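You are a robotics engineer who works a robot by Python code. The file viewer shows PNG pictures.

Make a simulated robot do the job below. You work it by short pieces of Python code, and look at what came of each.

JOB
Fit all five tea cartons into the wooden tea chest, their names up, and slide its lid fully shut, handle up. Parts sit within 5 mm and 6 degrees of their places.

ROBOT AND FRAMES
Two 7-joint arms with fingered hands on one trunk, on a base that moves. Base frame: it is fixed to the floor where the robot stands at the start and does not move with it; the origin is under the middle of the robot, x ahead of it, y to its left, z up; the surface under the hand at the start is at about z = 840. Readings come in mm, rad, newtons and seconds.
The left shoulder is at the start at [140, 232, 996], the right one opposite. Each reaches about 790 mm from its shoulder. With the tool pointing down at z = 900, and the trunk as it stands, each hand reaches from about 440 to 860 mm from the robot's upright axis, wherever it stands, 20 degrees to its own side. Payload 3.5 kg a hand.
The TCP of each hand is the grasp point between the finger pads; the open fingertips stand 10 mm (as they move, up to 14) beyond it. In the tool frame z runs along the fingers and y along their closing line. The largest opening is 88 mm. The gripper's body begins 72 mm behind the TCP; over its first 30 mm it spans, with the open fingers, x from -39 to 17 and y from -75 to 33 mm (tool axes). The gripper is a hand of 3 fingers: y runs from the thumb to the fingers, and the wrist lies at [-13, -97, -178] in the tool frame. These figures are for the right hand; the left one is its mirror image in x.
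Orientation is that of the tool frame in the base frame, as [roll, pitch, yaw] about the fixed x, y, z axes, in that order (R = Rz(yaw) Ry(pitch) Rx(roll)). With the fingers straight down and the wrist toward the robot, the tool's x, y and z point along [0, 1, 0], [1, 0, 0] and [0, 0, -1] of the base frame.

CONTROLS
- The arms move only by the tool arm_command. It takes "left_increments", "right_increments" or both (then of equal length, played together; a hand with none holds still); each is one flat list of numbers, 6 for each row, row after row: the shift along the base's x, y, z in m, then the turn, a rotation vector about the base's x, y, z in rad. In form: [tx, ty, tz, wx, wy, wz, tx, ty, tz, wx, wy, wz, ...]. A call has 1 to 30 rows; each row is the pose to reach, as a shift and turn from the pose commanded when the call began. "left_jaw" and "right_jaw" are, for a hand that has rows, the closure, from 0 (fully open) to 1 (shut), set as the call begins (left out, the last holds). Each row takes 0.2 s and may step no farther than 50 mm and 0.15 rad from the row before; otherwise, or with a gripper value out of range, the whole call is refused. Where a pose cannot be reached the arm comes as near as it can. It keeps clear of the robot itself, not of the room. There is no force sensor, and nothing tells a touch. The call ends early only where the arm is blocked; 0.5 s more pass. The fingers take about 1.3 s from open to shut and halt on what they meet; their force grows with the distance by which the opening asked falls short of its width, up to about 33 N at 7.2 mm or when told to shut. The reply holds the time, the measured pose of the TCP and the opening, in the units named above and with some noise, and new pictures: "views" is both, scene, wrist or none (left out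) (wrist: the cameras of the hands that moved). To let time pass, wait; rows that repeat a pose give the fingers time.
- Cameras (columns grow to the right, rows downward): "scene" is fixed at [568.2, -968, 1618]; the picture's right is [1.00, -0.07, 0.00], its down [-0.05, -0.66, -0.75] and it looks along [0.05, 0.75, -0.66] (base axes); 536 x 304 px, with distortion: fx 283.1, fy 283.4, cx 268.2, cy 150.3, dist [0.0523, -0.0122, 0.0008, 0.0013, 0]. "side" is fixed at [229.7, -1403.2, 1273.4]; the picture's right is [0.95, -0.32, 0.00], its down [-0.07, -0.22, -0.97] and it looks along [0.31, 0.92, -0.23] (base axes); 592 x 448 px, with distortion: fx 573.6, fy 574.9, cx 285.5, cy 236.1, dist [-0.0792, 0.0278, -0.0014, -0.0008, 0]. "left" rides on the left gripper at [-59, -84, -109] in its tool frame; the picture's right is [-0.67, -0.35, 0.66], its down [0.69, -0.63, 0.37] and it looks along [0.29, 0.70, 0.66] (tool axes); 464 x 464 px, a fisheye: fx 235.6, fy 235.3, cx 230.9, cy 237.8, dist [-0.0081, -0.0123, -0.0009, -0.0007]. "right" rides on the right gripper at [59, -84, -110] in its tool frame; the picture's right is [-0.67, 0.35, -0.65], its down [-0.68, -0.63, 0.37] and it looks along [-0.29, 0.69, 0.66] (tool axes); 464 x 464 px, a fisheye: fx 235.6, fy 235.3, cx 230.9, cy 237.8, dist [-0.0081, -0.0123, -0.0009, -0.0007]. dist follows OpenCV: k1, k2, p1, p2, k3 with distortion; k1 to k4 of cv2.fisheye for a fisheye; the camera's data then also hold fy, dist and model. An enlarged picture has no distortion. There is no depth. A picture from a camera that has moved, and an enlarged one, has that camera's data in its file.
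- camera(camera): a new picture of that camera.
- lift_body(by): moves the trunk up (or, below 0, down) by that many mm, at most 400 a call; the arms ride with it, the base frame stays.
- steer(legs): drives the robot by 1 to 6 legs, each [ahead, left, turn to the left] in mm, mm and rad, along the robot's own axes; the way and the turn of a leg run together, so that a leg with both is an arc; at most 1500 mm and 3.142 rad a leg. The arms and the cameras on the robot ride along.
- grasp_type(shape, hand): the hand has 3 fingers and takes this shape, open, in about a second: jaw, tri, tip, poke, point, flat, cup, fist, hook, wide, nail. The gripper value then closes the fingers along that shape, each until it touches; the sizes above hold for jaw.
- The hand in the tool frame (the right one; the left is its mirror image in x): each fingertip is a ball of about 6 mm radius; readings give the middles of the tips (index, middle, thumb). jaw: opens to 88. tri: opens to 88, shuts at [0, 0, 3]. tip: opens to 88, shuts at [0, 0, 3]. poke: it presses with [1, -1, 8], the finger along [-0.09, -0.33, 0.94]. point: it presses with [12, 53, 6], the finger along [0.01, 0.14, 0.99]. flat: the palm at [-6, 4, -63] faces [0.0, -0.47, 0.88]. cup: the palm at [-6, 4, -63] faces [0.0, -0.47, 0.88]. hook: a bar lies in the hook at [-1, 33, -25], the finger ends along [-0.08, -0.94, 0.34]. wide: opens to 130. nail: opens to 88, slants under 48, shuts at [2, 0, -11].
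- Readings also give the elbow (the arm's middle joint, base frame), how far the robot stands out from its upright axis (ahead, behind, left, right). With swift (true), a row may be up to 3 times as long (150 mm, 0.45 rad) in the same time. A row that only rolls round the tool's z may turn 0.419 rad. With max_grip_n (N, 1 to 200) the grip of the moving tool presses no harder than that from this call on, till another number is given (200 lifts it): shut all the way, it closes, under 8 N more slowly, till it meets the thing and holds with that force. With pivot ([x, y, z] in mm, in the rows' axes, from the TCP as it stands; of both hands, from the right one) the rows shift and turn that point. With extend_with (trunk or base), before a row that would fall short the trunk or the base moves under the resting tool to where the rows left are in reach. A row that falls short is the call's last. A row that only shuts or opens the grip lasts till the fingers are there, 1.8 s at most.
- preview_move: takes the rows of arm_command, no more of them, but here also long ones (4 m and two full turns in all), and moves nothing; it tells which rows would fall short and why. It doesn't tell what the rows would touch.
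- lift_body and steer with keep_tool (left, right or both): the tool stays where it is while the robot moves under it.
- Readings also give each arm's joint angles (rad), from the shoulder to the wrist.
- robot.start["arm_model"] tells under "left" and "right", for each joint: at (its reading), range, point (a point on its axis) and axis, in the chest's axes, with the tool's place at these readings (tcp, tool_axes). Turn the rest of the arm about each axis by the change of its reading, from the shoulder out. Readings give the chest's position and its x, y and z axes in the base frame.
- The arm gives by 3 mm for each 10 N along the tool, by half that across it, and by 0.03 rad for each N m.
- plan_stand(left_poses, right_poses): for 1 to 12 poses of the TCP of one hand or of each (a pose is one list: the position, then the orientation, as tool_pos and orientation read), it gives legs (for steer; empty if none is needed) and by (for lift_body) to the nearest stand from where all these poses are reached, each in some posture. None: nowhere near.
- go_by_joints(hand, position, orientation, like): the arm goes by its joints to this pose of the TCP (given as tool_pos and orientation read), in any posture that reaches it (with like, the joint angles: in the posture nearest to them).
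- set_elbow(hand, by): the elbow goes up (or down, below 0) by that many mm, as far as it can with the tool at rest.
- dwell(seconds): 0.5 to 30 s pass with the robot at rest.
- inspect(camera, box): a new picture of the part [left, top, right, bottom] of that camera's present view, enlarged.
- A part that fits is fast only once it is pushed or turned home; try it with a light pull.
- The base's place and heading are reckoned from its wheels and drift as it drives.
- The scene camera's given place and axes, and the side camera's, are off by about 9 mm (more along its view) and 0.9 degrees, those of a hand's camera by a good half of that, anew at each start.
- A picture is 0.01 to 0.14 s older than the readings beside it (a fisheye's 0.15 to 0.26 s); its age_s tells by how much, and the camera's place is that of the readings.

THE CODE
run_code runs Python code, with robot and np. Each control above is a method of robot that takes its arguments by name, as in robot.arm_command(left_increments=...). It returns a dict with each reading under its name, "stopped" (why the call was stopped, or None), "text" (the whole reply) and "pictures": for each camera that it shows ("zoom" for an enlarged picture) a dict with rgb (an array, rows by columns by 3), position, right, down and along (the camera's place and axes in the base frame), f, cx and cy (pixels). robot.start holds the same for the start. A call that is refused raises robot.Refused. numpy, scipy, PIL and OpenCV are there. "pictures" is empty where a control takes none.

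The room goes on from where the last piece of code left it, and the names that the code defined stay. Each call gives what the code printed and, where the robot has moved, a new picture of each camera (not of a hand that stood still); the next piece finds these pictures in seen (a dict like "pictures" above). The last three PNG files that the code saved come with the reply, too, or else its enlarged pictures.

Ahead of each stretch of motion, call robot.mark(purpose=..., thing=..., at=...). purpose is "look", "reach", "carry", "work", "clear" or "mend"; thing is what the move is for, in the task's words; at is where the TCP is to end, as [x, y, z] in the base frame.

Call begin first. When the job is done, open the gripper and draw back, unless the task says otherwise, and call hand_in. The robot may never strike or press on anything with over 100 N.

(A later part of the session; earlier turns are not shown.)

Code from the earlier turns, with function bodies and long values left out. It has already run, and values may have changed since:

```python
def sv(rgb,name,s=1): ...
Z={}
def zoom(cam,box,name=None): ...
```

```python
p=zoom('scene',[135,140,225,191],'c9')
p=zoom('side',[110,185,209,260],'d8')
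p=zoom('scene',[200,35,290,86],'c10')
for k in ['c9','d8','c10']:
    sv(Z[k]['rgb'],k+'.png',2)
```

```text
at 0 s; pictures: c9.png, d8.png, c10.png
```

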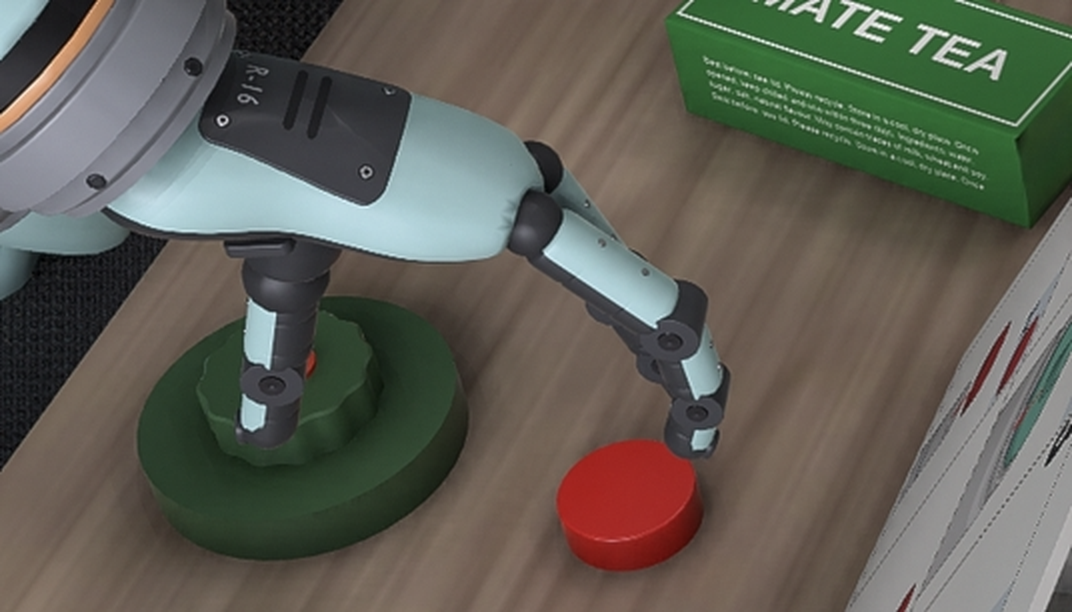

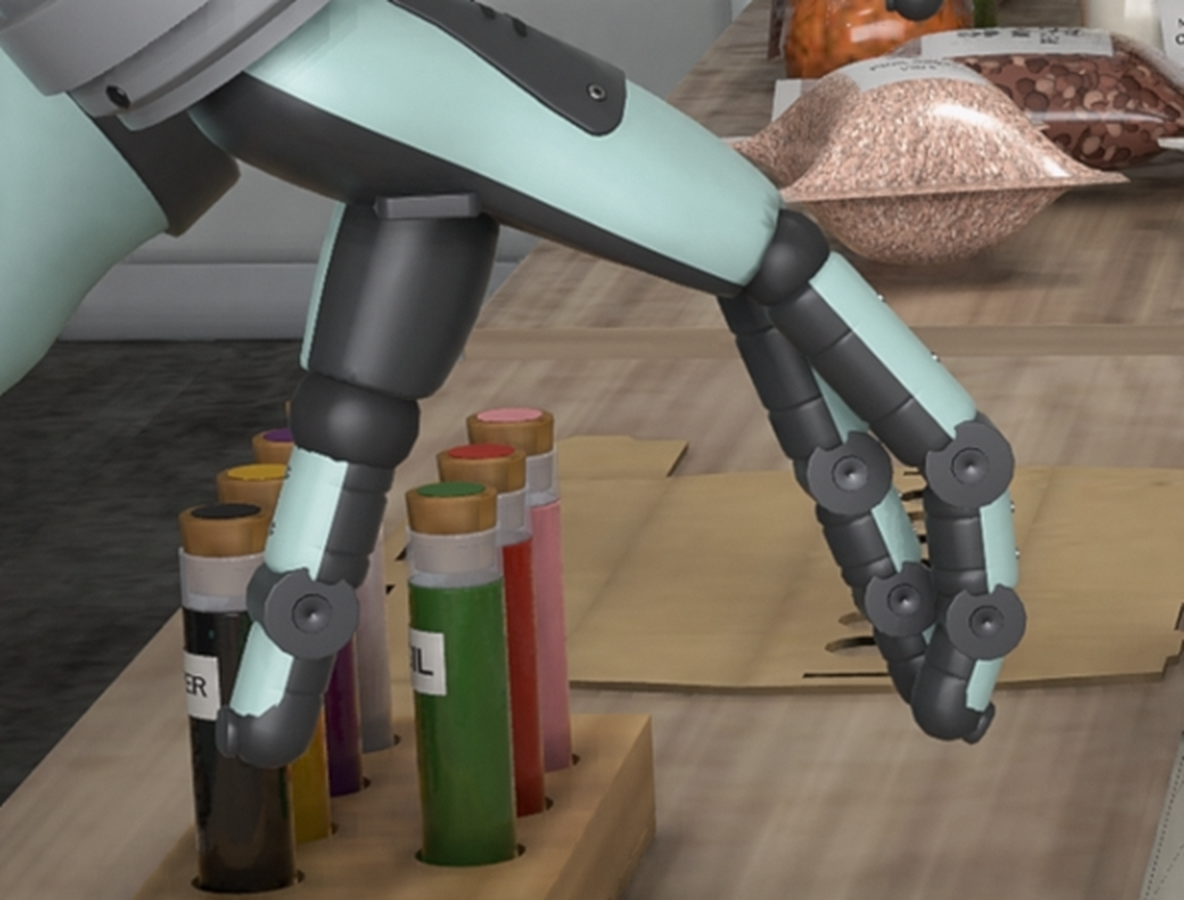

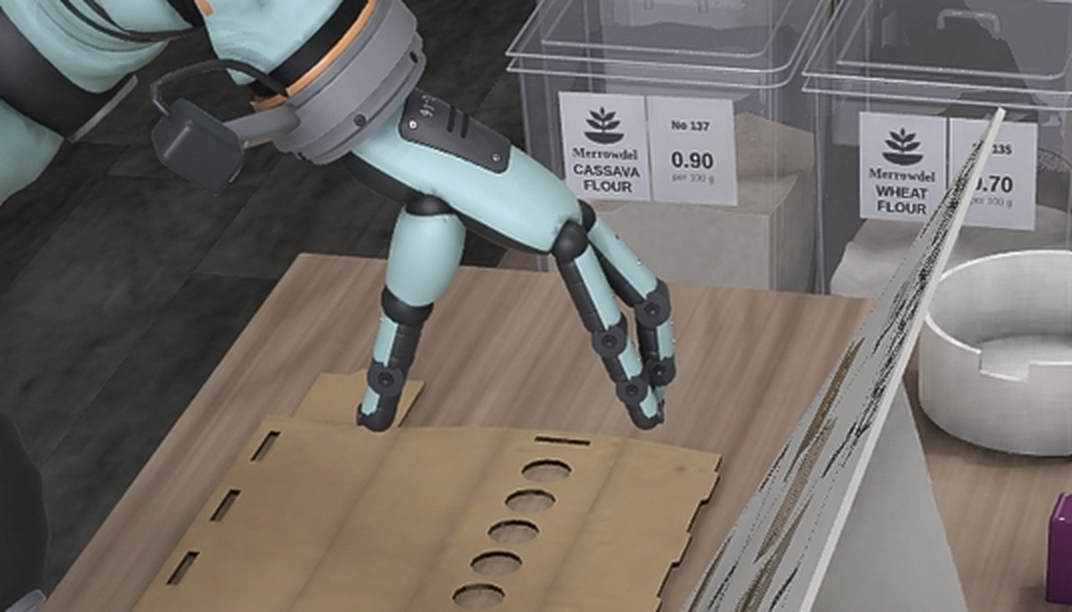

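```python
from scipy.spatial.transform import Rotation as Rot
from scipy.optimize import least_squares
import cv2
np.set_printoptions(precision=1,suppress=True,linewidth=160)
def RPY(o): return Rot.from_euler('xyz',o).as_matrix()
def camR(p):
    M=np.array([p['right'],p['down'],p['along']],float).T
    U,_,V=np.linalg.svd(M); return U@V
def proj(p,X,corr=None):
    R=camR(p); t=np.array(p['position'],float)
    if corr is not None:
        t=t+R@corr[:3]; R=R@Rot.from_rotvec(corr[3:6]).as_matrix()
    c=(np.atleast_2d(X)-t)@R
    m=p.get('model')
    if m=='fisheye':
        r=np.hypot(c[:,0],c[:,1]); th=np.arctan2(r,c[:,2]); k=p['dist']
        td=th*(1+k[0]*th**2+k[1]*th**4+k[2]*th**6+k[3]*th**8)
        x=c[:,0]/r*td; y=c[:,1]/r*td
    else:
        x=c[:,0]/c[:,2]; y=c[:,1]/c[:,2]
        if m=='radial':
            k1,k2,p1,p2,k3=p['dist']; r2=x*x+y*y; g=1+k1*r2+k2*r2**2+k3*r2**3
            x,y=x*g+2*p1*x*y+p2*(r2+2*x*x), y*g+p1*(r2+2*y*y)+2*p2*x*y
    return np.c_[p['f']*x+p['cx'],p.get('fy',p['f'])*y+p['cy']]
def ray(p,uv,corr=None):
    R=camR(p); t=np.array(p['position'],float)
    if corr is not None:
        t=t+R@corr[:3]; R=R@Rot.from_rotvec(corr[3:6]).as_matrix()
    x=(uv[0]-p['cx'])/p['f']; y=(uv[1]-p['cy'])/p.get('fy',p['f'])
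    m=p.get('model')
    if m=='fisheye':
        td=np.hypot(x,y); th=td; k=p['dist']
        for _ in range(30): th=td/(1+k[0]*th**2+k[1]*th**4+k[2]*th**6+k[3]*th**8)
        d=np.array([x/td*np.sin(th),y/td*np.sin(th),np.cos(th)])
    elif m=='radial':
        q=cv2.undistortPoints(np.array([[[x,y]]],float),np.eye(3),np.array(p['dist']))[0,0]; d=np.array([q[0],q[1],1])
    else: d=np.array([x,y,1.])
    d=R@d; return t,d/np.linalg.norm(d)
def onz(p,uv,z,corr=None):
    t,d=ray(p,uv,corr); return t+d*(z-t[2])/d[2]
def h(u,s=2): return (np.array(u,float)+0.5)/s-0.5
OBS=[]
def add(obj,img,lst):
    for c,uv in lst: OBS.append((obj,img,c,h(uv)))
add('Y','c4',[((-1,1,1),(349,109)),((1,1,1),(761,373)),((1,-1,1),(706,457)),((-1,-1,1),(290,186)),((-1,-1,0),(278,274)),((1,-1,0),(678,544))])
add('Y','d3',[((-1,1,1),(226,449)),((1,1,1),(874,549)),((1,-1,1),(848,606)),((-1,-1,1),(185,501)),((-1,-1,0),(174,729)),((1,-1,0),(833,843))])
add('R','c5',[((-1,1,1),(367,181)),((1,1,1),(661,194)),((1,-1,1),(687,341)),((-1,-1,1),(381,325)),((-1,-1,0),(365,421)),((1,-1,0),(660,437)),((-1,1,0),(351,272))])
add('R','d3',[((-1,1,1),(138,66)),((1,1,1),(515,44)),((1,-1,1),(620,124)),((-1,-1,1),(228,150)),((-1,-1,0),(221,349)),((1,-1,0),(609,322)),((-1,1,0),(131,257))])
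add('B','c7',[((-1,1,1),(438,163)),((1,1,1),(650,287)),((1,-1,1),(574,357)),((-1,-1,1),(360,229)),((-1,-1,0),(408,322)),((1,-1,0),(612,448)),((1,1,0),(686,379))])
add('B','d6',[((-1,1,1),(311,371)),((-1,-1,1),(208,432)),((-1,-1,0),(229,674)),((1,1,1),(762,427))])
add('B','r2',[((-1,1,1),(357,322)),((1,1,1),(782,111)),((1,-1,1),(797,190)),((-1,-1,1),(371,448))])
add('G','c8',[((-1,1,1),(402,145)),((1,1,1),(747,254)),((1,-1,1),(661,349)),((-1,-1,1),(310,236)),((-1,-1,0),(332,326)),((1,-1,0),(673,443))])
add('G','d7',[((-1,1,1),(320,247)),((1,1,1),(964,286)),((1,-1,1),(875,364)),((-1,-1,1),(208,322)),((-1,-1,0),(219,521)),((1,-1,0),(881,565))])
add('G','r1',[((1,1,1),(2*270,2*318)),((1,-1,1),(2*282,2*362)),((1,-1,0),(2*280,2*391))][:0])
add('P','c6',[((-1,1,1),(405,221)),((-1,-1,1),(395,248)),((-1,-1,0),(392,330))])
add('P','d2',[((1,1,1),(750,394)),((1,-1,1),(755,412)),((1,-1,0),(754,555))])
add('C','c1',[((-1,1,1),(158,90)),((1,1,1),(804,200))])
add('C','c2',[((-1,-1,1),(155,263)),((1,-1,1),(925,423)),((-1,-1,0),(104,392)),((1,-1,0),(830,547))])
add('C','d4',[((-1,1,1),(50,166)),((1,1,1),(744,159)),((-1,-1,1),(317,484)),((1,-1,1),(1138,476)),((-1,-1,0),(295,785)),((1,-1,0),(1103,775)),((-1,1,0),(34,427))])
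S=robot.start
def tipw(r,hand,i): return np.array(r[hand+'_tool_pos'])+RPY(r[hand+'_orientation'])@np.array(r[hand+'_fingertips'][i])
TIP=[(tipw(S,'right',2),'c9',h((270,423))),(tipw(S,'right',1),'c9',h((690,437))),(tipw(S,'right',2),'d8',h((273,729))),(tipw(S,'right',1),'d8',h((948,706))),(tipw(S,'left',2),'c10',h((377,415))),(tipw(S,'left',0),'c10',h((645,413)))]
objs=['Y','R','B','G','P','C']
x0={'Y':[800,-600,-.7,120,30,45],'R':[830,-400,0,90,60,45],'B':[250,-400,-.7,90,30,45],'G':[350,-100,-.5,120,50,45],'P':[750,400,-.3,150,30,45],'C':[950,-600,-.2,170,200,60]}
def corner(b,c,zt):
    R=Rot.from_rotvec([0,0,b[2]]).as_matrix()
    return np.array([b[0],b[1],zt])+R@np.array([c[0]*b[3]/2,c[1]*b[4]/2,c[2]*b[5]])
def camof(img): return {'c':0,'s':0,'d':1,'r':2,'l':3}[img[0]]
def unpack(x): return x[:18].reshape(3,6),x[18],{o:x[19+6*i:25+6*i] for i,o in enumerate(objs)}
def res(x):
    cc,zt,B=unpack(x); r=[]
    for o,img,c,uv in OBS: r+=list((proj(Z[img],corner(B[o],c,zt),cc[camof(img)])[0]-uv)/1.0)
    for X,img,uv in TIP: r+=list((proj(Z[img],X,cc[camof(img)])[0]-uv)/3)
    for i,s in enumerate([1,1,.55]): r+=list(cc[i][:3]/(np.array([5,5,8])*s))+list(cc[i][3:]/(0.01*s))
    r.append((zt-840)/5)
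    return np.array(r)
x=np.r_[np.zeros(18),840,np.concatenate([x0[o] for o in objs])]
sol=least_squares(res,x,x_scale='jac'); cc,zt,B=unpack(sol.x)
print('rms',np.sqrt(np.mean(sol.fun**2)),np.abs(sol.fun).max()); print('zt',zt)
for c in cc: print(c[:3],np.degrees(c[3:]).round(2))
for o in objs: print(o,B[o][:2],np.degrees(B[o][2]).round(1),B[o][3:])
print(sol.fun[-31:-19])
```

```text
rms 0.4735744999565622 1.4116218892185861
zt 843.2719899852057
[-6.2  6.5 -1. ] [-0.4 -0.6 -0.1]
[ 1.8 -2.1 -8.3] [ 0.1  0.1 -0.2]
[ 0.6  1.4 -6.2] [-0.1 -0.1 -0.1]
Y [ 735.5 -576.2] -41.8 [109.2  25.8  41.1]
R [ 820.8 -369.4] -7.5 [81.9 53.4 41.4]
B [ 208.4 -378.9] -34.8 [81.6 26.1 40.7]
G [378.7 -99.5] -28.9 [137.5  53.   41.1]
P [820.7 389.3] -16.6 [137.7  25.5  41.1]
C [ 894.7 -570.1] -16.5 [155.4 183.1  61. ]
[-0.9  0.2  0.3  0.1 -1.  -0.7  1.1  0.3  0.1  0.2 -0.2  0.2]
at 0 s; pictures: none, as the robot has not moved
```

```python
CS,CD=cc[0].copy(),cc[1].copy()
Cb=B['C'].copy(); Rc=Rot.from_rotvec([0,0,Cb[2]]).as_matrix(); Oc=np.array([Cb[0],Cb[1],zt])
def toC(X): return (np.array(X)-Oc)@Rc
def cor(img): return cc[camof(img)] if camof(img)<3 else None
def tri(*obs):
    A=np.zeros((3,3)); b=np.zeros(3); rs=[]
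    for img,uv in obs:
        t,d=ray(Z[img],h(uv),cor(img)); M=np.eye(3)-np.outer(d,d); A+=M; b+=M@t; rs.append((t,M))
    X=np.linalg.solve(A,b); return X,max(np.linalg.norm(M@(X-t)) for t,M in rs)
def onplaneC(img,uv,ax,val):
    t,d=ray(Z[img],h(uv),cor(img)); t=toC(t); d=d@Rc; return t+d*(val-t[ax])/d[ax]
print('front face pts')
for uv in [(358,484),(356,508),(335,509),(333,537),(352,537),(338,756),(297,758),(1097,476),(1094,501),(1114,501),(1111,529),(1092,529),(1068,748),(1092,477)]:
    print(uv,onplaneC('d4',uv,1,-Cb[4]/2))
print('low wall inner top right',[toC(tri(('c1',(757,245)),('d4',(718,219)))[0])])
print('low wall outer top right',[toC(tri(('c1',(757,220)),('d4',(712,208)))[0])])
print('floor corner',[toC(tri(('c1',(707,345)),('d4',(702,404)))[0])])
print('back wall inner top',onplaneC('c2',(879,379),2,Cb[5]),onplaneC('c2',(193,239),2,Cb[5]))
for zz in [5,20,30,40,46]:
    print('block',zz,onplaneC('c2',(193,155),2,zz),onplaneC('c2',(437,204),2,zz),onplaneC('c2',(441,288),2,zz))
print('lid handle',tri(('c3',(208,62)),('d5',(127,231))),tri(('c3',(665,74)),('d5',(750,191))),tri(('c3',(677,104)),('d5',(775,207))),tri(('c3',(216,90)),('d5',(148,240))),tri(('c3',(665,133)),('d5',(772,272))))
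for uv in [(307,541),(328,557),(819,571),(829,555),(202,105),(207,125)]: print('lid',onz(Z['c3'],h(uv),zt+4.5,CS))
sc=S['pictures']['scene']; sd=S['pictures']['side']
for nm,uv in [('near -y corner',(62,279)),('near +y',(225,56)),('far +y',(386,66)),('far edge',(438,303)),('-y edge',(150,298))]:
    print(nm,onz(sc,uv,zt,CS))
for nm,uv in [('chair leg',(452,100)),('chair leg',(470,131)),('chair leg',(513,133)),('crate',(413,22))]:
    print(nm,onz(sc,uv,0,CS))
rp=S['pictures']['right']
for uv in [(250,440),(290,445),(335,440)]: print(ray(rp,uv),onz(rp,uv,450),onz(rp,uv,900))
sv(sc['rgb'],'a.png',3); sv(sd['rgb'],'b.png',2.5); sv(rp['rgb'],'c.png',2.5)
import itertools
pcs={'G':(5,2),'P':(5,1),'Y':(4,1),'R':(3,2),'B':(3,1)}
def rec(g,left):
    if not left: print('\n'.join(' '.join(g[u][v] for u in range(5)) for v in range(5,-1,-1)),'\n'); return
    u,v=next((u,v) for v in range(6) for u in range(5) if g[u][v]=='.')
    for k in left:
        for a,b in {pcs[k],pcs[k][::-1]}:
            if u+a<=5 and v+b<=6 and all(g[u+i][v+j]=='.' for i in range(a) for j in range(b)):
                g2=[r[:] for r in g]
                for i in range(a):
                    for j in range(b): g2[u+i][v+j]=k
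                rec(g2,[q for q in left if q!=k])
g=[['.']*6 for _ in range(5)]; g[0][0]=g[1][0]='#'; rec(g,list(pcs))
```

```text
front face pts
(358, 484) [-70.2 -91.6  60.8]
(356, 508) [-70.2 -91.6  56. ]
(335, 509) [-74.1 -91.6  55.9]
(333, 537) [-74.1 -91.6  50.3]
(352, 537) [-70.5 -91.6  50.2]
(338, 756) [-69.8 -91.6   5.9]
(297, 758) [-77.6 -91.6   5.6]
(1097, 476) [ 70.  -91.6  61. ]
(1094, 501) [ 70.  -91.6  56. ]
(1114, 501) [ 73.8 -91.6  56. ]
(1111, 529) [ 73.8 -91.6  50.4]
(1092, 529) [ 70.2 -91.6  50.4]
(1068, 748) [ 70.4 -91.6   5.9]
(1092, 477) [ 69.  -91.6  60.8]
low wall inner top right [array([69.4, 84.2, 49.9])]
low wall outer top right [array([70.7, 91.8, 49.8])]
floor corner [array([69.8, 83.7,  6.7])]
back wall inner top [ 69.6 -84.2  61. ] [-69.7 -84.1  61. ]
block 5 [-59.  -31.6   5. ] [ -3.4 -31.7   5. ] [ -3.5 -52.5   5. ]
block 20 [-61.9 -40.4  20. ] [ -7.3 -40.5  20. ] [ -7.5 -60.9  20. ]
block 30 [-63.8 -46.2  30. ] [-10.  -46.3  30. ] [-10.1 -66.5  30. ]
block 40 [-65.7 -52.1  40. ] [-12.6 -52.2  40. ] [-12.7 -72.   40. ]
block 46 [-66.8 -55.6  46. ] [-14.2 -55.7  46. ] [-14.3 -75.4  46. ]
lid handle (array([ 930.6, -190.1,  862.6]), np.float64(0.008352313604215969)) (array([1074.1, -207.1,  863.5]), np.float64(0.16848426262420865)) (array([1071.8, -221. ,  863.9]), np.float64(0.4749683335212408)) (array([ 927.7, -205.3,  865.1]), np.float64(0.6420305089977001)) (array([1073.7, -218.4,  848.3]), np.float64(0.1536792137568437))
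lid [ 909.6 -373.3  847.8]
lid [ 913.8 -379.3  847.8]
lid [1050.  -393.9  847.8]
lid [1055.2 -388.5  847.8]
lid [ 930.2 -194.6  847.8]
lid [ 929.2 -203.9  847.8]
near -y corner [  29.8 -589.4  843.3]
near +y [393.2 802.3 843.3]
far +y [1355.2  576.3  843.3]
far edge [ 996.4 -714.5  843.3]
-y edge [ 274.3 -657.7  843.3]
chair leg [2594.8 1451.9    0. ]
chair leg [2476.7  945.8    0. ]
chair leg [2817.1  891.1    0. ]
crate [3215.5 3761.8    0. ]
(array([ 249.4, -344.6, 1136.1]), array([-0. , -0.8, -0.7])) [  237.2 -1138.2   450. ] [ 245.2 -617.7  900. ]
(array([ 249.4, -344.6, 1136.1]), array([ 0. , -0.8, -0.5])) [  255.3 -1441.    450. ] [ 251.4 -721.9  900. ]
(array([ 249.4, -344.6, 1136.1]), array([ 0. , -0.9, -0.4])) [  336.  -1994.5   450. ] [ 279.2 -912.4  900. ]
P P P P P
B B B G G
R R Y G G
R R Y G G
R R Y G G
# # Y G G
at 0 s; pictures: a.png, b.png, c.png
```

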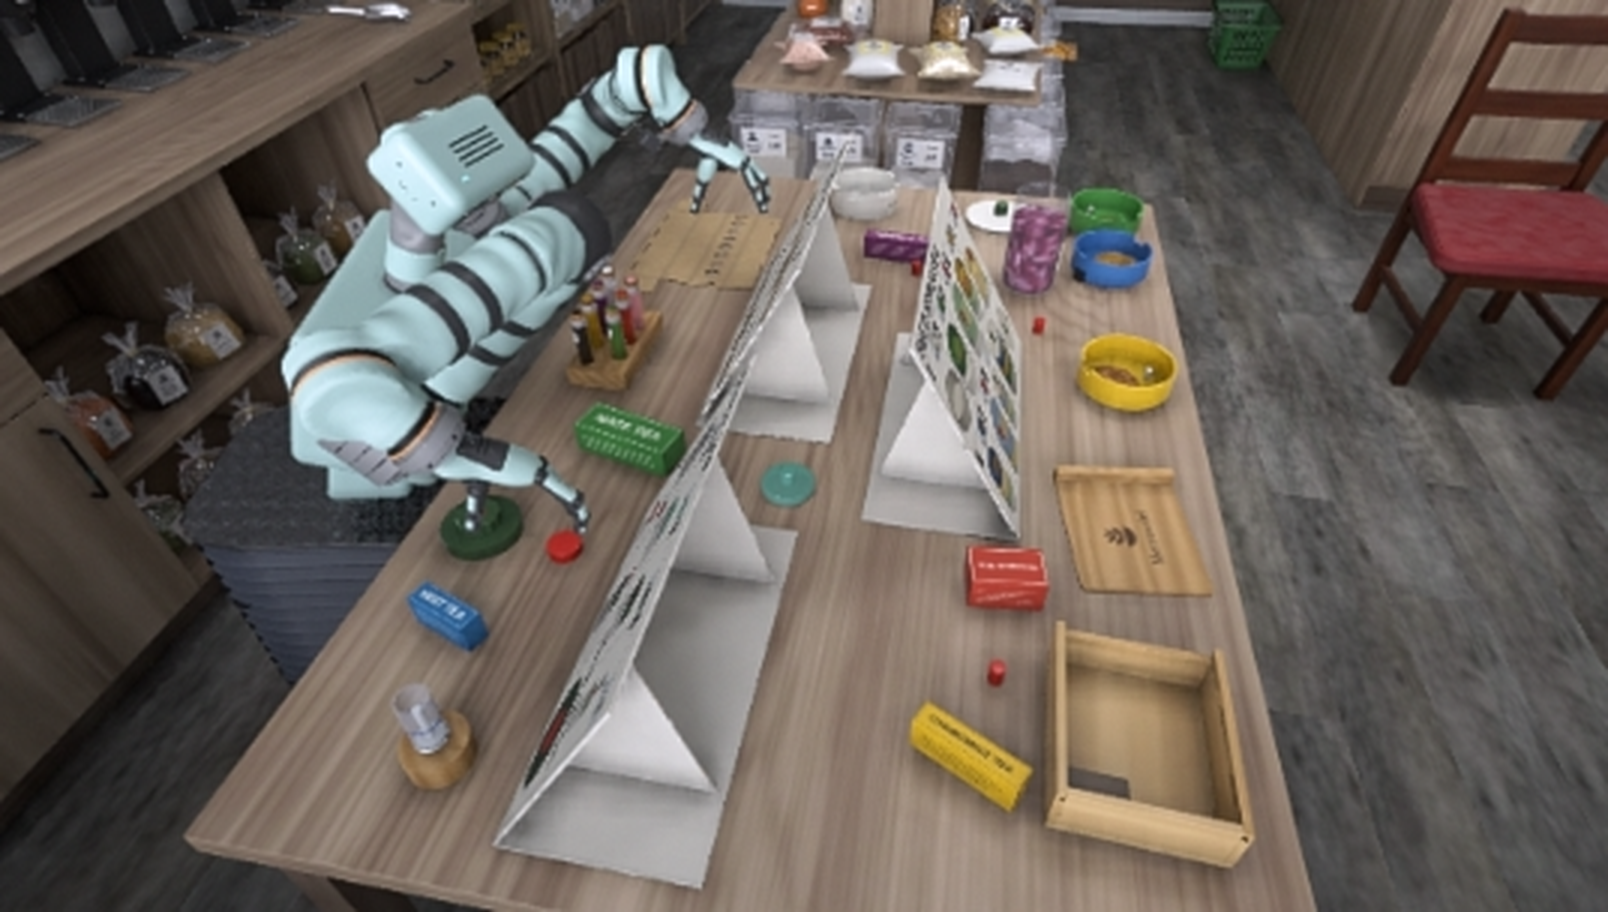

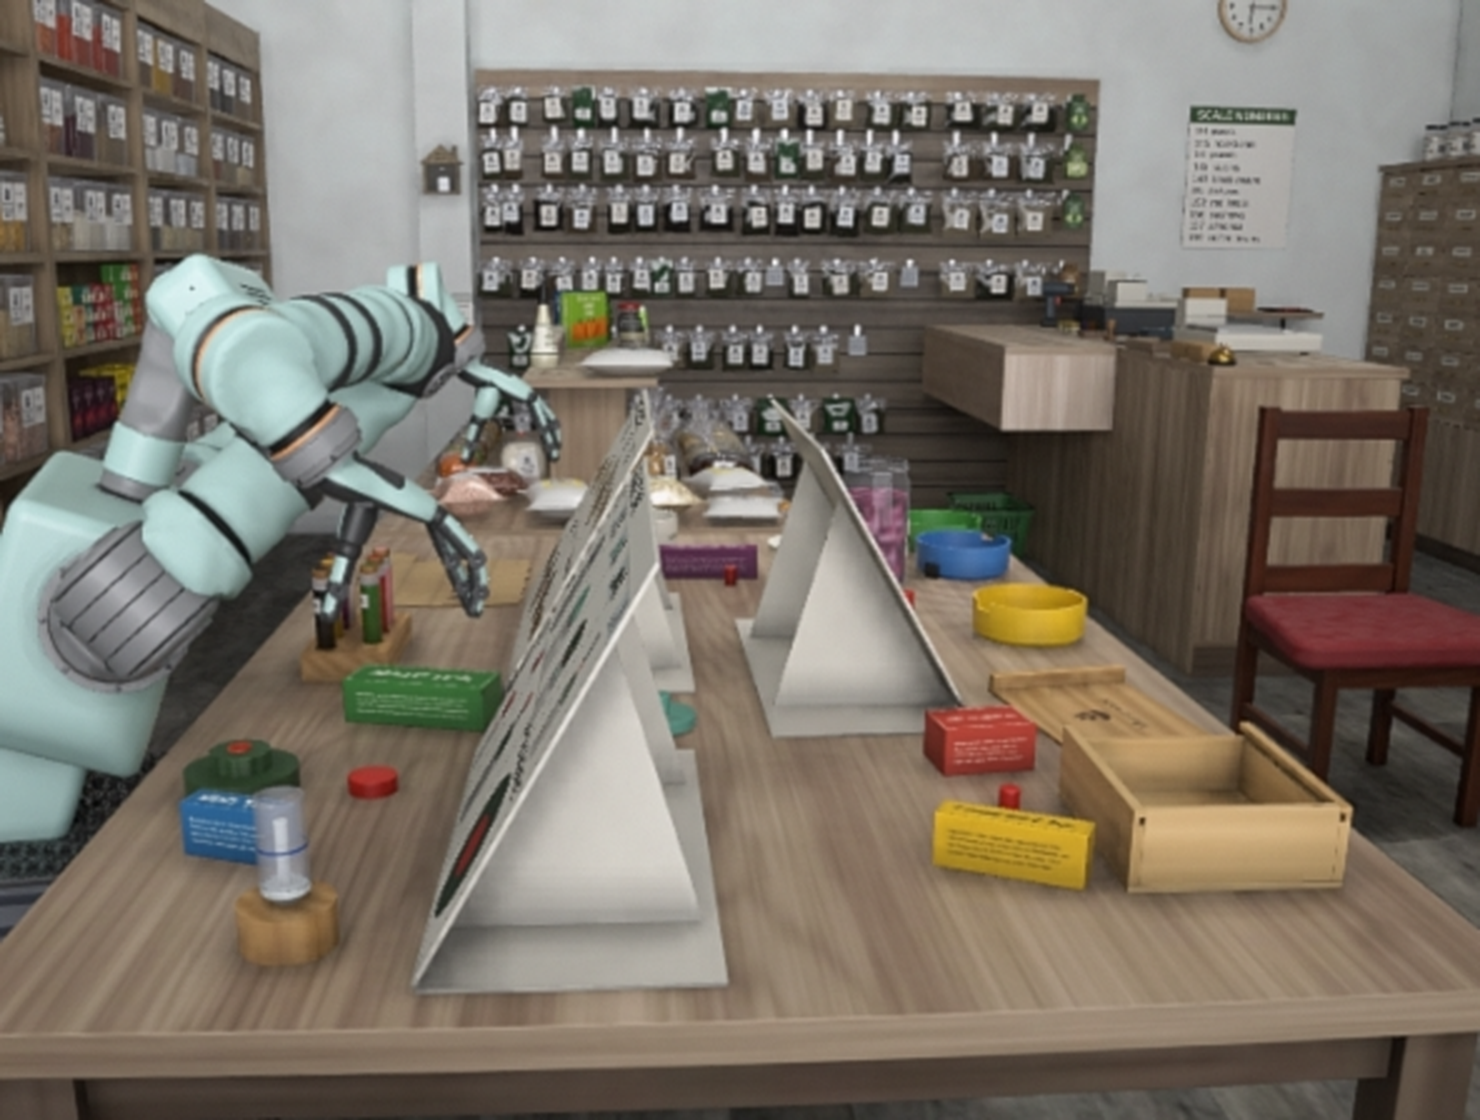

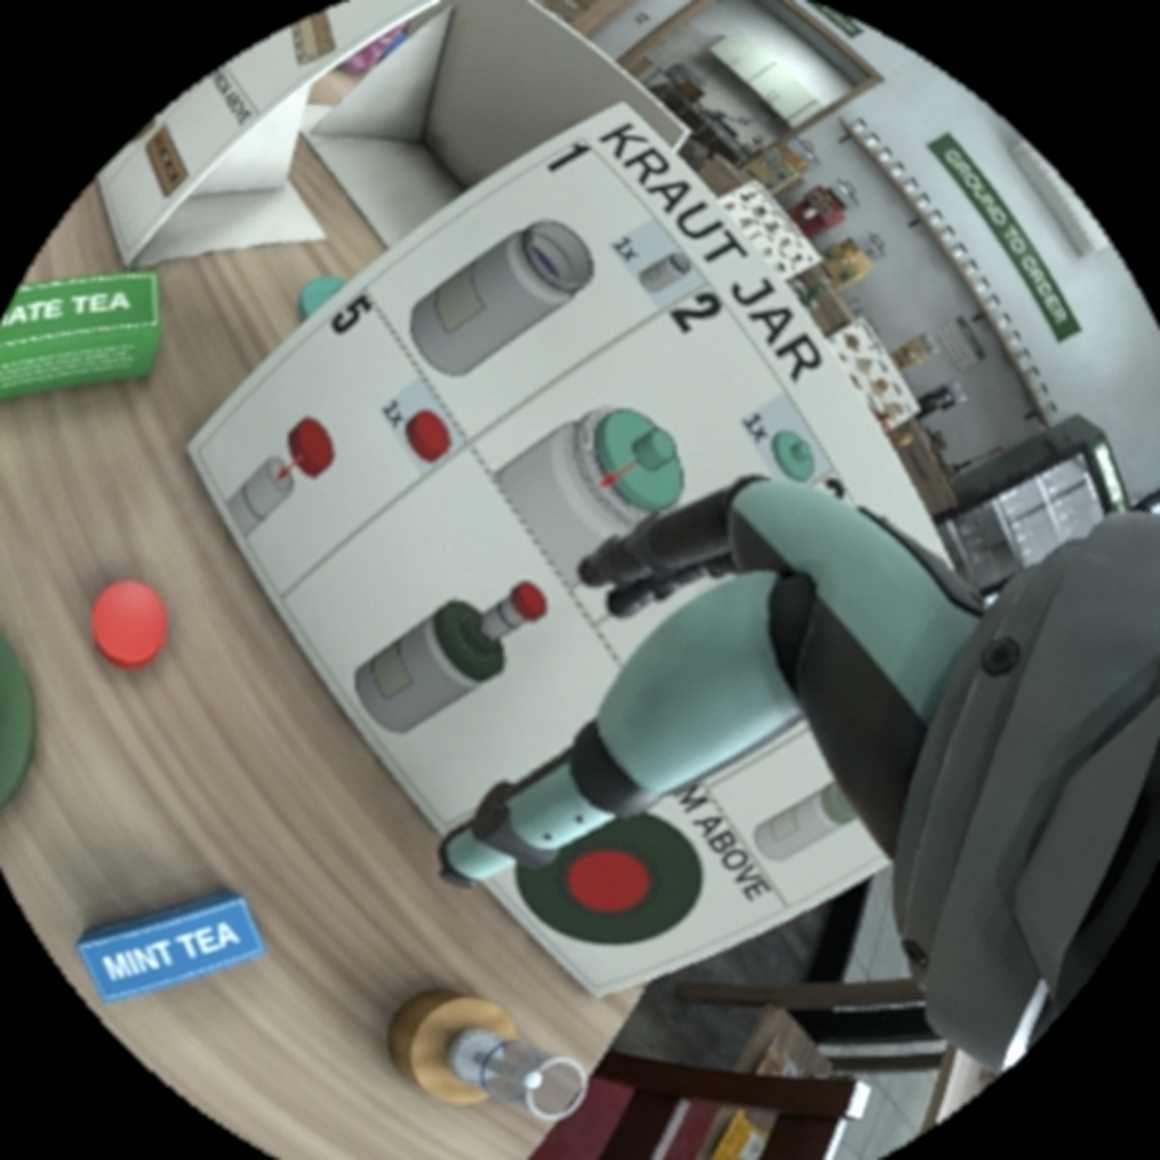

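```python
p=zoom('right',[200,340,400,464],'r3'); sv(p['rgb'],'r3.png',2); print({a:b for a,b in p.items() if a in('f','cx','cy')},p['rgb'].shape)
p=zoom('scene',[0,150,270,304],'c11'); sv(p['rgb'],'c11.png',2)
sv(S['pictures']['left']['rgb'],'l0.png',2.5)
```

```text
{'f': 197.4, 'cx': 40.6, 'cy': 40.6} (464, 464, 3)
at 0 s; pictures: r3.png, c11.png, l0.png
```

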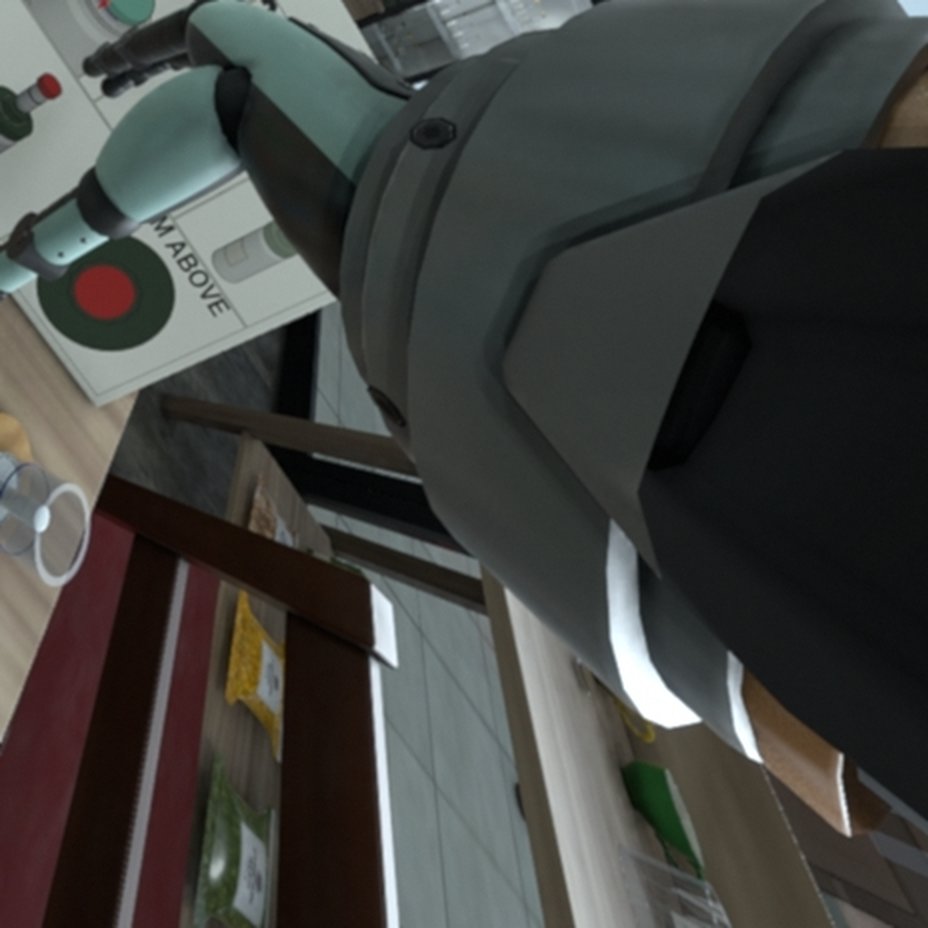

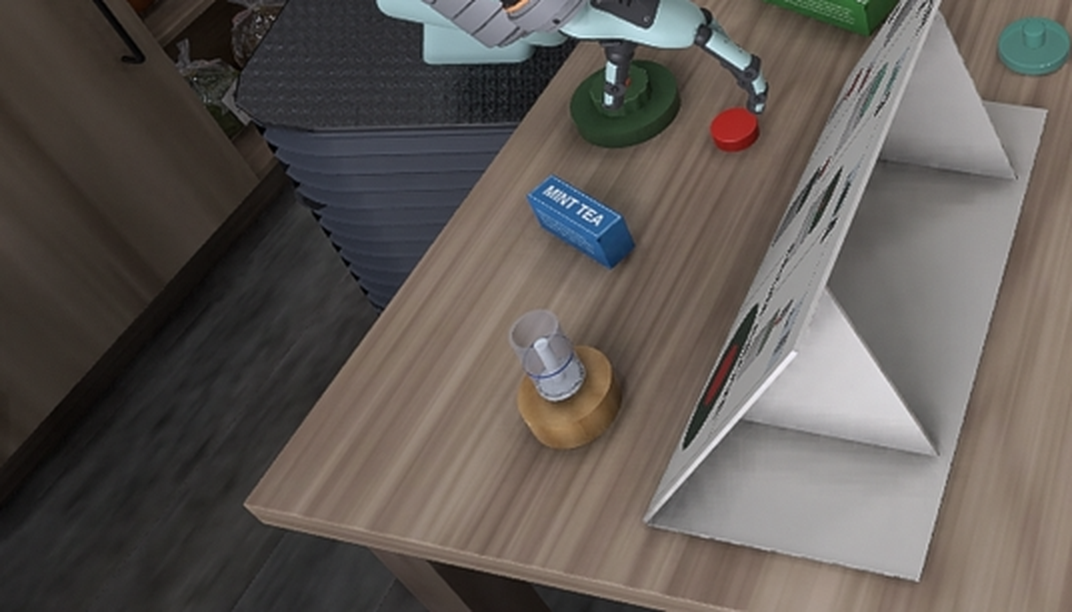

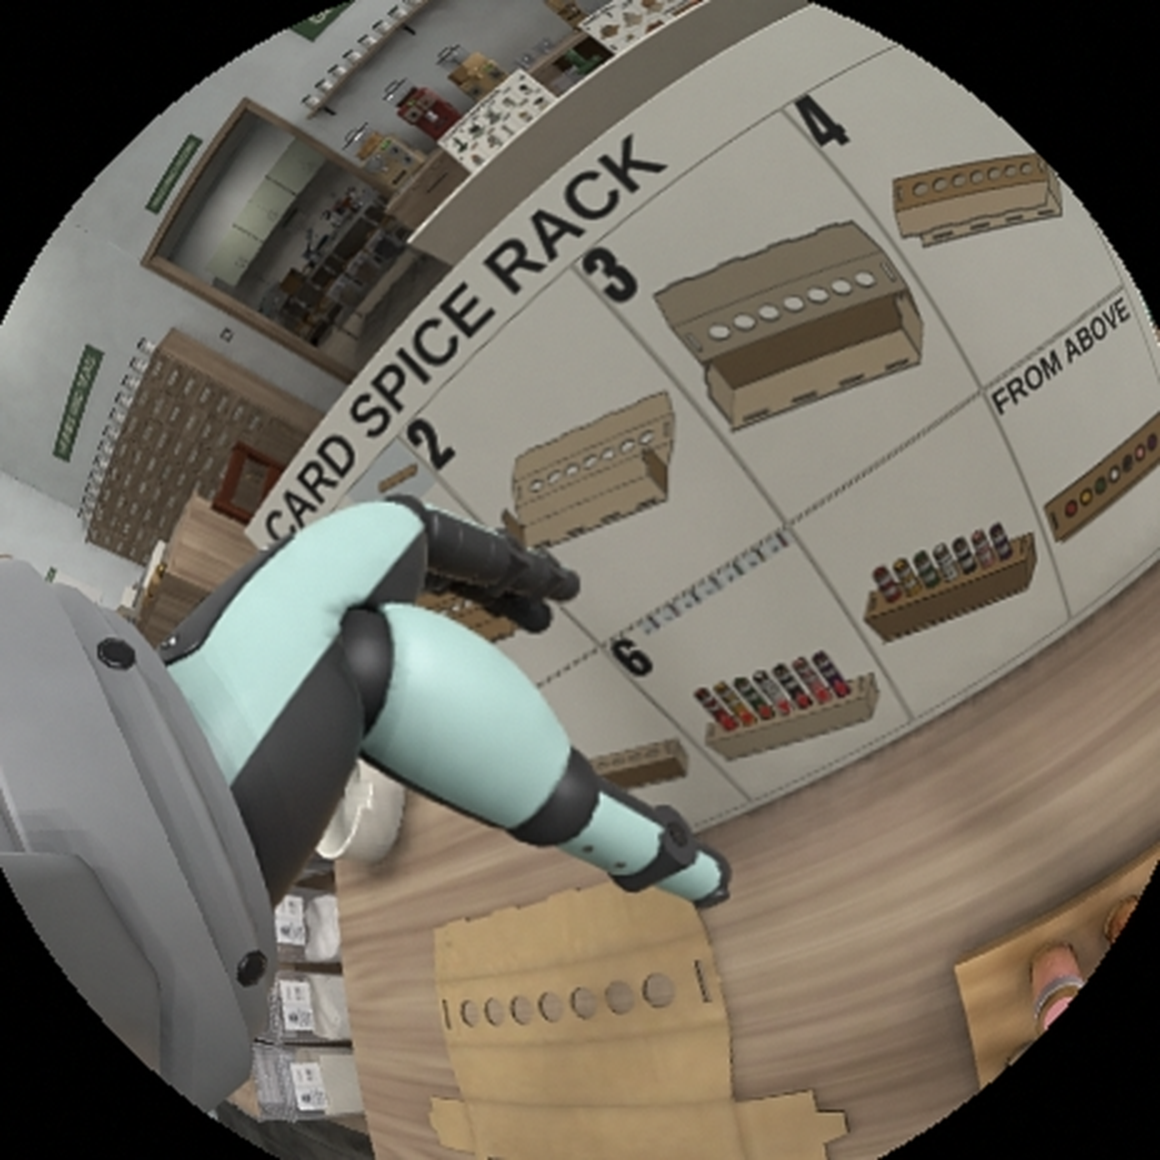

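```python
# table frame: a across (from near edge), b along (from -y end)
T0=np.array([29.8,-589.4]); eb=np.array([393.2,802.3])-T0; Lt=np.linalg.norm(eb); eb/=Lt; ea=np.array([eb[1],-eb[0]])
print('table yaw',np.degrees(np.arctan2(ea[1],ea[0])),Lt)
def toT(X): X=np.array(X,float); return np.r_[(X[:2]-T0)@ea,(X[:2]-T0)@eb,X[2:]]
def frT(a,b): return T0+a*ea+b*eb
def tri2(*obs):
    A=np.zeros((3,3)); b=np.zeros(3); rs=[]
    for p,uv,c in obs:
        t,d=ray(p,uv,c); M=np.eye(3)-np.outer(d,d); A+=M; b+=M@t; rs.append((t,M))
    X=np.linalg.solve(A,b); return X,max(np.linalg.norm(M@(X-t)) for t,M in rs)
X,e=tri2((sc,h((1505,10),3),CS),(sd,h((1260,407),2.5),CD)); print('chair2 top',X,e,toT(X)); Hc=X[2]
print('robot',toT([0,0]),'far corner',toT([1355,576]))
for uv in [(370,586),(398,666),(370,650),(382,920)]: print('chair1 top',onz(Z['r3'],h(uv),Hc),toT(onz(Z['r3'],h(uv),Hc)))
for uv in [(160,405),(275,450),(290,340)]: print('floor',toT(onz(Z['r3'],h(uv),0)))
for uv in [(0,490),(280,180)]: print('counter base',toT(onz(Z['c11'],h(uv),0,CS)))
print('base',onz(Z['c11'],h((380,312)),50,CS))
for nm,uv in [('chair2',(1357,302)),('chair2',(1400,384)),('chair2',(1545,396)),('counter2',(1365,205)),('counter2',(1245,70))]: print(nm,toT(onz(sc,h(uv,3),0,CS)))
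X,e=tri2((sc,h((1040,97),3),CS),(sd,h((783,516),2.5),CD)); print('display',X,e,toT(X))
X,e=tri2((sc,h((1005,72),3),CS),(sd,h((745,503),2.5),CD)); print('bag',X,e,toT(X))
X,e=tri2((sc,h((870,58),3),CS),(sd,h((560,495),2.5),CD)); print('bag',X,e,toT(X))
for z in (600,700,760): print(z,[toT(onz(sc,h(uv,3),z,CS)) for uv in [(735,85),(1040,97)]])
for o in objs: print(o,toT(B[o][:2]),np.degrees(B[o][2])+14.6)
p=zoom('scene',[225,0,385,91],'c12'); sv(p['rgb'],'c12.png',2)
p=zoom('left',[80,330,200,464],'l1'); sv(p['rgb'],'l1.png',2)
```

```text
table yaw -14.634280625983457 1438.3631147940355
chair2 top [2525.2 1374.7  923.5] 0.47874039265606505 [1918.2 2530.9  923.5]
robot [-177.7  562.7] far corner [ 987.8 1462.4]
chair1 top [ 297.  -888.3  923.5] [ 334.  -221.7  923.5]
chair1 top [ 262.6 -925.3  923.5] [ 310.1 -266.2  923.5]
chair1 top [ 262.2 -876.3  923.5] [ 297.4 -218.9  923.5]
chair1 top [ 163.4 -857.5  923.5] [ 197.  -225.7  923.5]
floor [ 819.1 -924.     0. ]
floor [ 1130.7 -1622.1     0. ]
floor [ 1644.4 -1631.8     0. ]
counter base [-1037.3   212.3     0. ]
counter base [-1030.9   792.5    -0. ]
base [-450.3  108.7   50. ]
chair2 [1964.4 2616.4    0. ]
chair2 [1963.8 2150.3    0. ]
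chair2 [2344.2 2159.7    0. ]
counter2 [2184.7 3385.5    0. ]
counter2 [2000.7 4969.     0. ]
display [1420.  1621.   673.4] 10.661976721047632 [ 786.7 2489.9  673.4]
bag [1367.9 1787.4  684.8] 7.7667834204003 [ 694.2 2637.8  684.8]
bag [ 951.8 1923.3  700.5] 1.6695642277639893 [ 257.3 2664.1  700.5]
600 [array([-195.3, 2640.5,  600. ]), array([ 810.5, 2691.3,  600. ])]
700 [array([-115.7, 2356.7,  700. ]), array([ 790.9, 2402.5,  700. ])]
760 [array([ -68. , 2186.5,  760. ]), array([ 779.1, 2229.2,  760. ])]
Y [679.5 191. ] -27.24766989637206
R [709.7 412.7] 7.064332293955619
B [119.7 248.8] -20.215447270370134
G [213.8 562.2] -14.326947097964483
P [ 518.  1146.8] -2.045985059783197
C [832.  237.2] -1.8586282974159811
at 0 s; pictures: c12.png, l1.png
```

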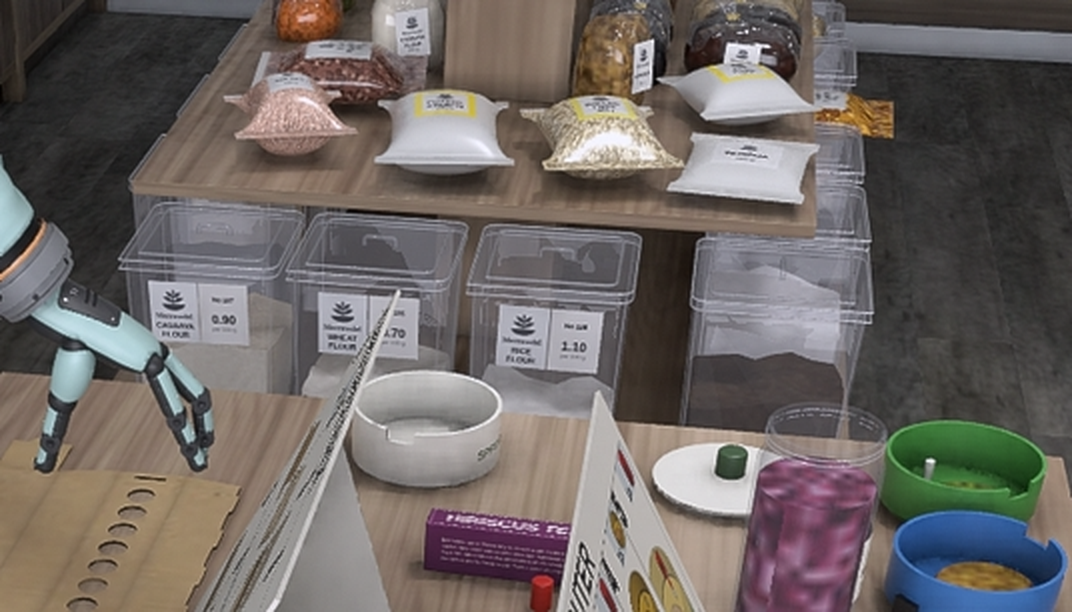

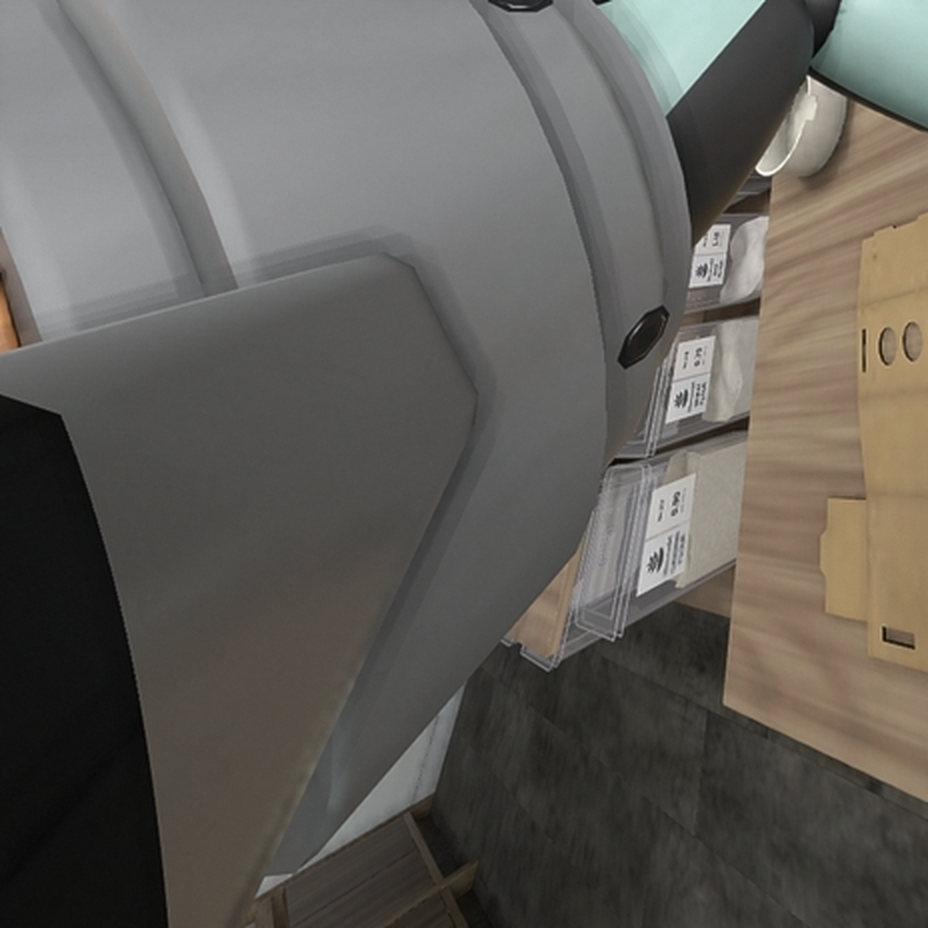

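```python
X,e=tri(('c12',(120,265)),('l1',(620,638))); print('bin1',X,e,toT(X)); zb=X[2]
X,e=tri(('c12',(165,289)),('l1',(655,577))); print('bin1 label',X,e,toT(X))
X,e=tri(('c12',(130,180)),('l1',(510,636))); print('display corner',X,e,toT(X))
for uv in [(120,265),(290,278),(465,290),(635,300),(690,312),(872,322)]: print(toT(onz(Z['c12'],h(uv),zb,CS)))
print('table corner by left cam',toT(onz(Z['l1'],h((724,704)),zt)))
for z in (400,450,500,550,600):
    print(z,[onz(sc,h(uv,3),z,CS)[:2] for uv in [(185,515),(205,545),(400,553),(215,440),(250,410)]])
def T2(us,ud):
    X,e=tri2((sc,h(us,3),CS),(sd,h(ud,2.5),CD)); return X,toT(X),round(e,1)
print('kraut top near',T2((608,712),(655,567)))
print('kraut foot near',T2((497,845),(415,988)))
print('kraut base back',T2((701,886),(727,985)))
print('spice top far',T2((849,146),(645,390)))
print('sprout top far',T2((944,177),(771,397)))
print('sprout top near',T2((910,352),(832,478)))
print('sprout foot near',T2((1020,540),(962,705)))
print('airlock top',T2((413,698),(280,793)))
print('tube top',T2((615,290),(371,567)),T2((578,306),(323,570)))
print('jar top',T2((1041,192),(880,463)))
p=zoom('side',[180,130,380,281],'d9'); sv(p['rgb'],'d9.png',2)
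p=zoom('side',[0,90,260,380],'d10'); sv(p['rgb'],'d10.png',2)
p=zoom('scene',[190,40,370,200],'c13'); sv(p['rgb'],'c13.png',2.5)
```

```text
bin1 [ 465.7 2580.2  258.7] 9.120144984016063 [-379.  3176.9  258.7]
bin1 label [ 542.  2331.7  295.9] 21.38680638472788 [-242.5 2955.8  295.9]
display corner [ 511.4 1434.9  807.9] 4.522704605841016 [ -45.5 2080.3  807.9]
[-387.7 3200.7  258.7]
[ -64.6 3194.1  258.7]
[ 257.4 3193.9  258.7]
[ 561.6 3201.1  258.7]
[ 660.1 3164.1  258.7]
[ 973.4 3175.2  258.7]
table corner by left cam [   3.2 1407.7  843.3]
400 [array([-577.9,  277.8]), array([-504.4,  194.2]), array([-137.7,  145.5]), array([-620.1,  502.8]), array([-589.3,  602.5])]
450 [array([-531. ,  226.3]), array([-460.5,  146.1]), array([-108.9,   99.4]), array([-571.4,  442.1]), array([-541.9,  537.6])]
500 [array([-484. ,  174.7]), array([-416.6,   98.1]), array([-80.1,  53.3]), array([-522.7,  381.3]), array([-494.4,  472.7])]
550 [array([-437.1,  123.2]), array([-372.6,   50. ]), array([-51.3,   7.3]), array([-474. ,  320.5]), array([-447. ,  407.8])]
600 [array([-390.1,   71.7]), array([-328.7,    1.9]), array([-22.5, -38.8]), array([-425.4,  259.7]), array([-399.6,  342.9])]
kraut top near (array([ 446.4, -655.9, 1103.2]), array([ 419.9,   40.9, 1103.2]), np.float64(0.1))
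kraut foot near (array([ 305.2, -620.2,  846.4]), array([274.2,  39.8, 846.4]), np.float64(0.1))
kraut base back (array([ 486.5, -667.1,  843.2]), array([461.6,  40.2, 843.2]), np.float64(0.6))
spice top far (array([ 698.5,  250.7, 1110. ]), array([ 434.8,  981.8, 1110. ]), np.float64(2.5))
sprout top far (array([ 817.2,  136.5, 1109.5]), array([ 578.4,  901.3, 1109.5]), np.float64(2.8))
sprout top near (array([ 724.7, -235.8, 1080.1]), array([ 583.1,  517.7, 1080.1]), np.float64(8.1))
sprout foot near (array([ 839.5, -319.5,  877.1]), array([715.2, 465.7, 877.1]), np.float64(9.0))
airlock top (array([ 237.2, -530.4,  945.3]), array([185.8, 109.5, 945.3]), np.float64(0.3))
tube top (array([350.6, 143.8, 943.7]), array([125.1, 790.4, 943.7]), np.float64(6.3)) (array([300.6,  94.9, 951.8]), array([ 89.2, 730.6, 951.8]), np.float64(2.2))
jar top (array([1017.3,  283.2, 1007. ]), array([ 735. , 1093.8, 1007. ]), np.float64(5.7))
at 0 s; pictures: d9.png, d10.png, c13.png
```

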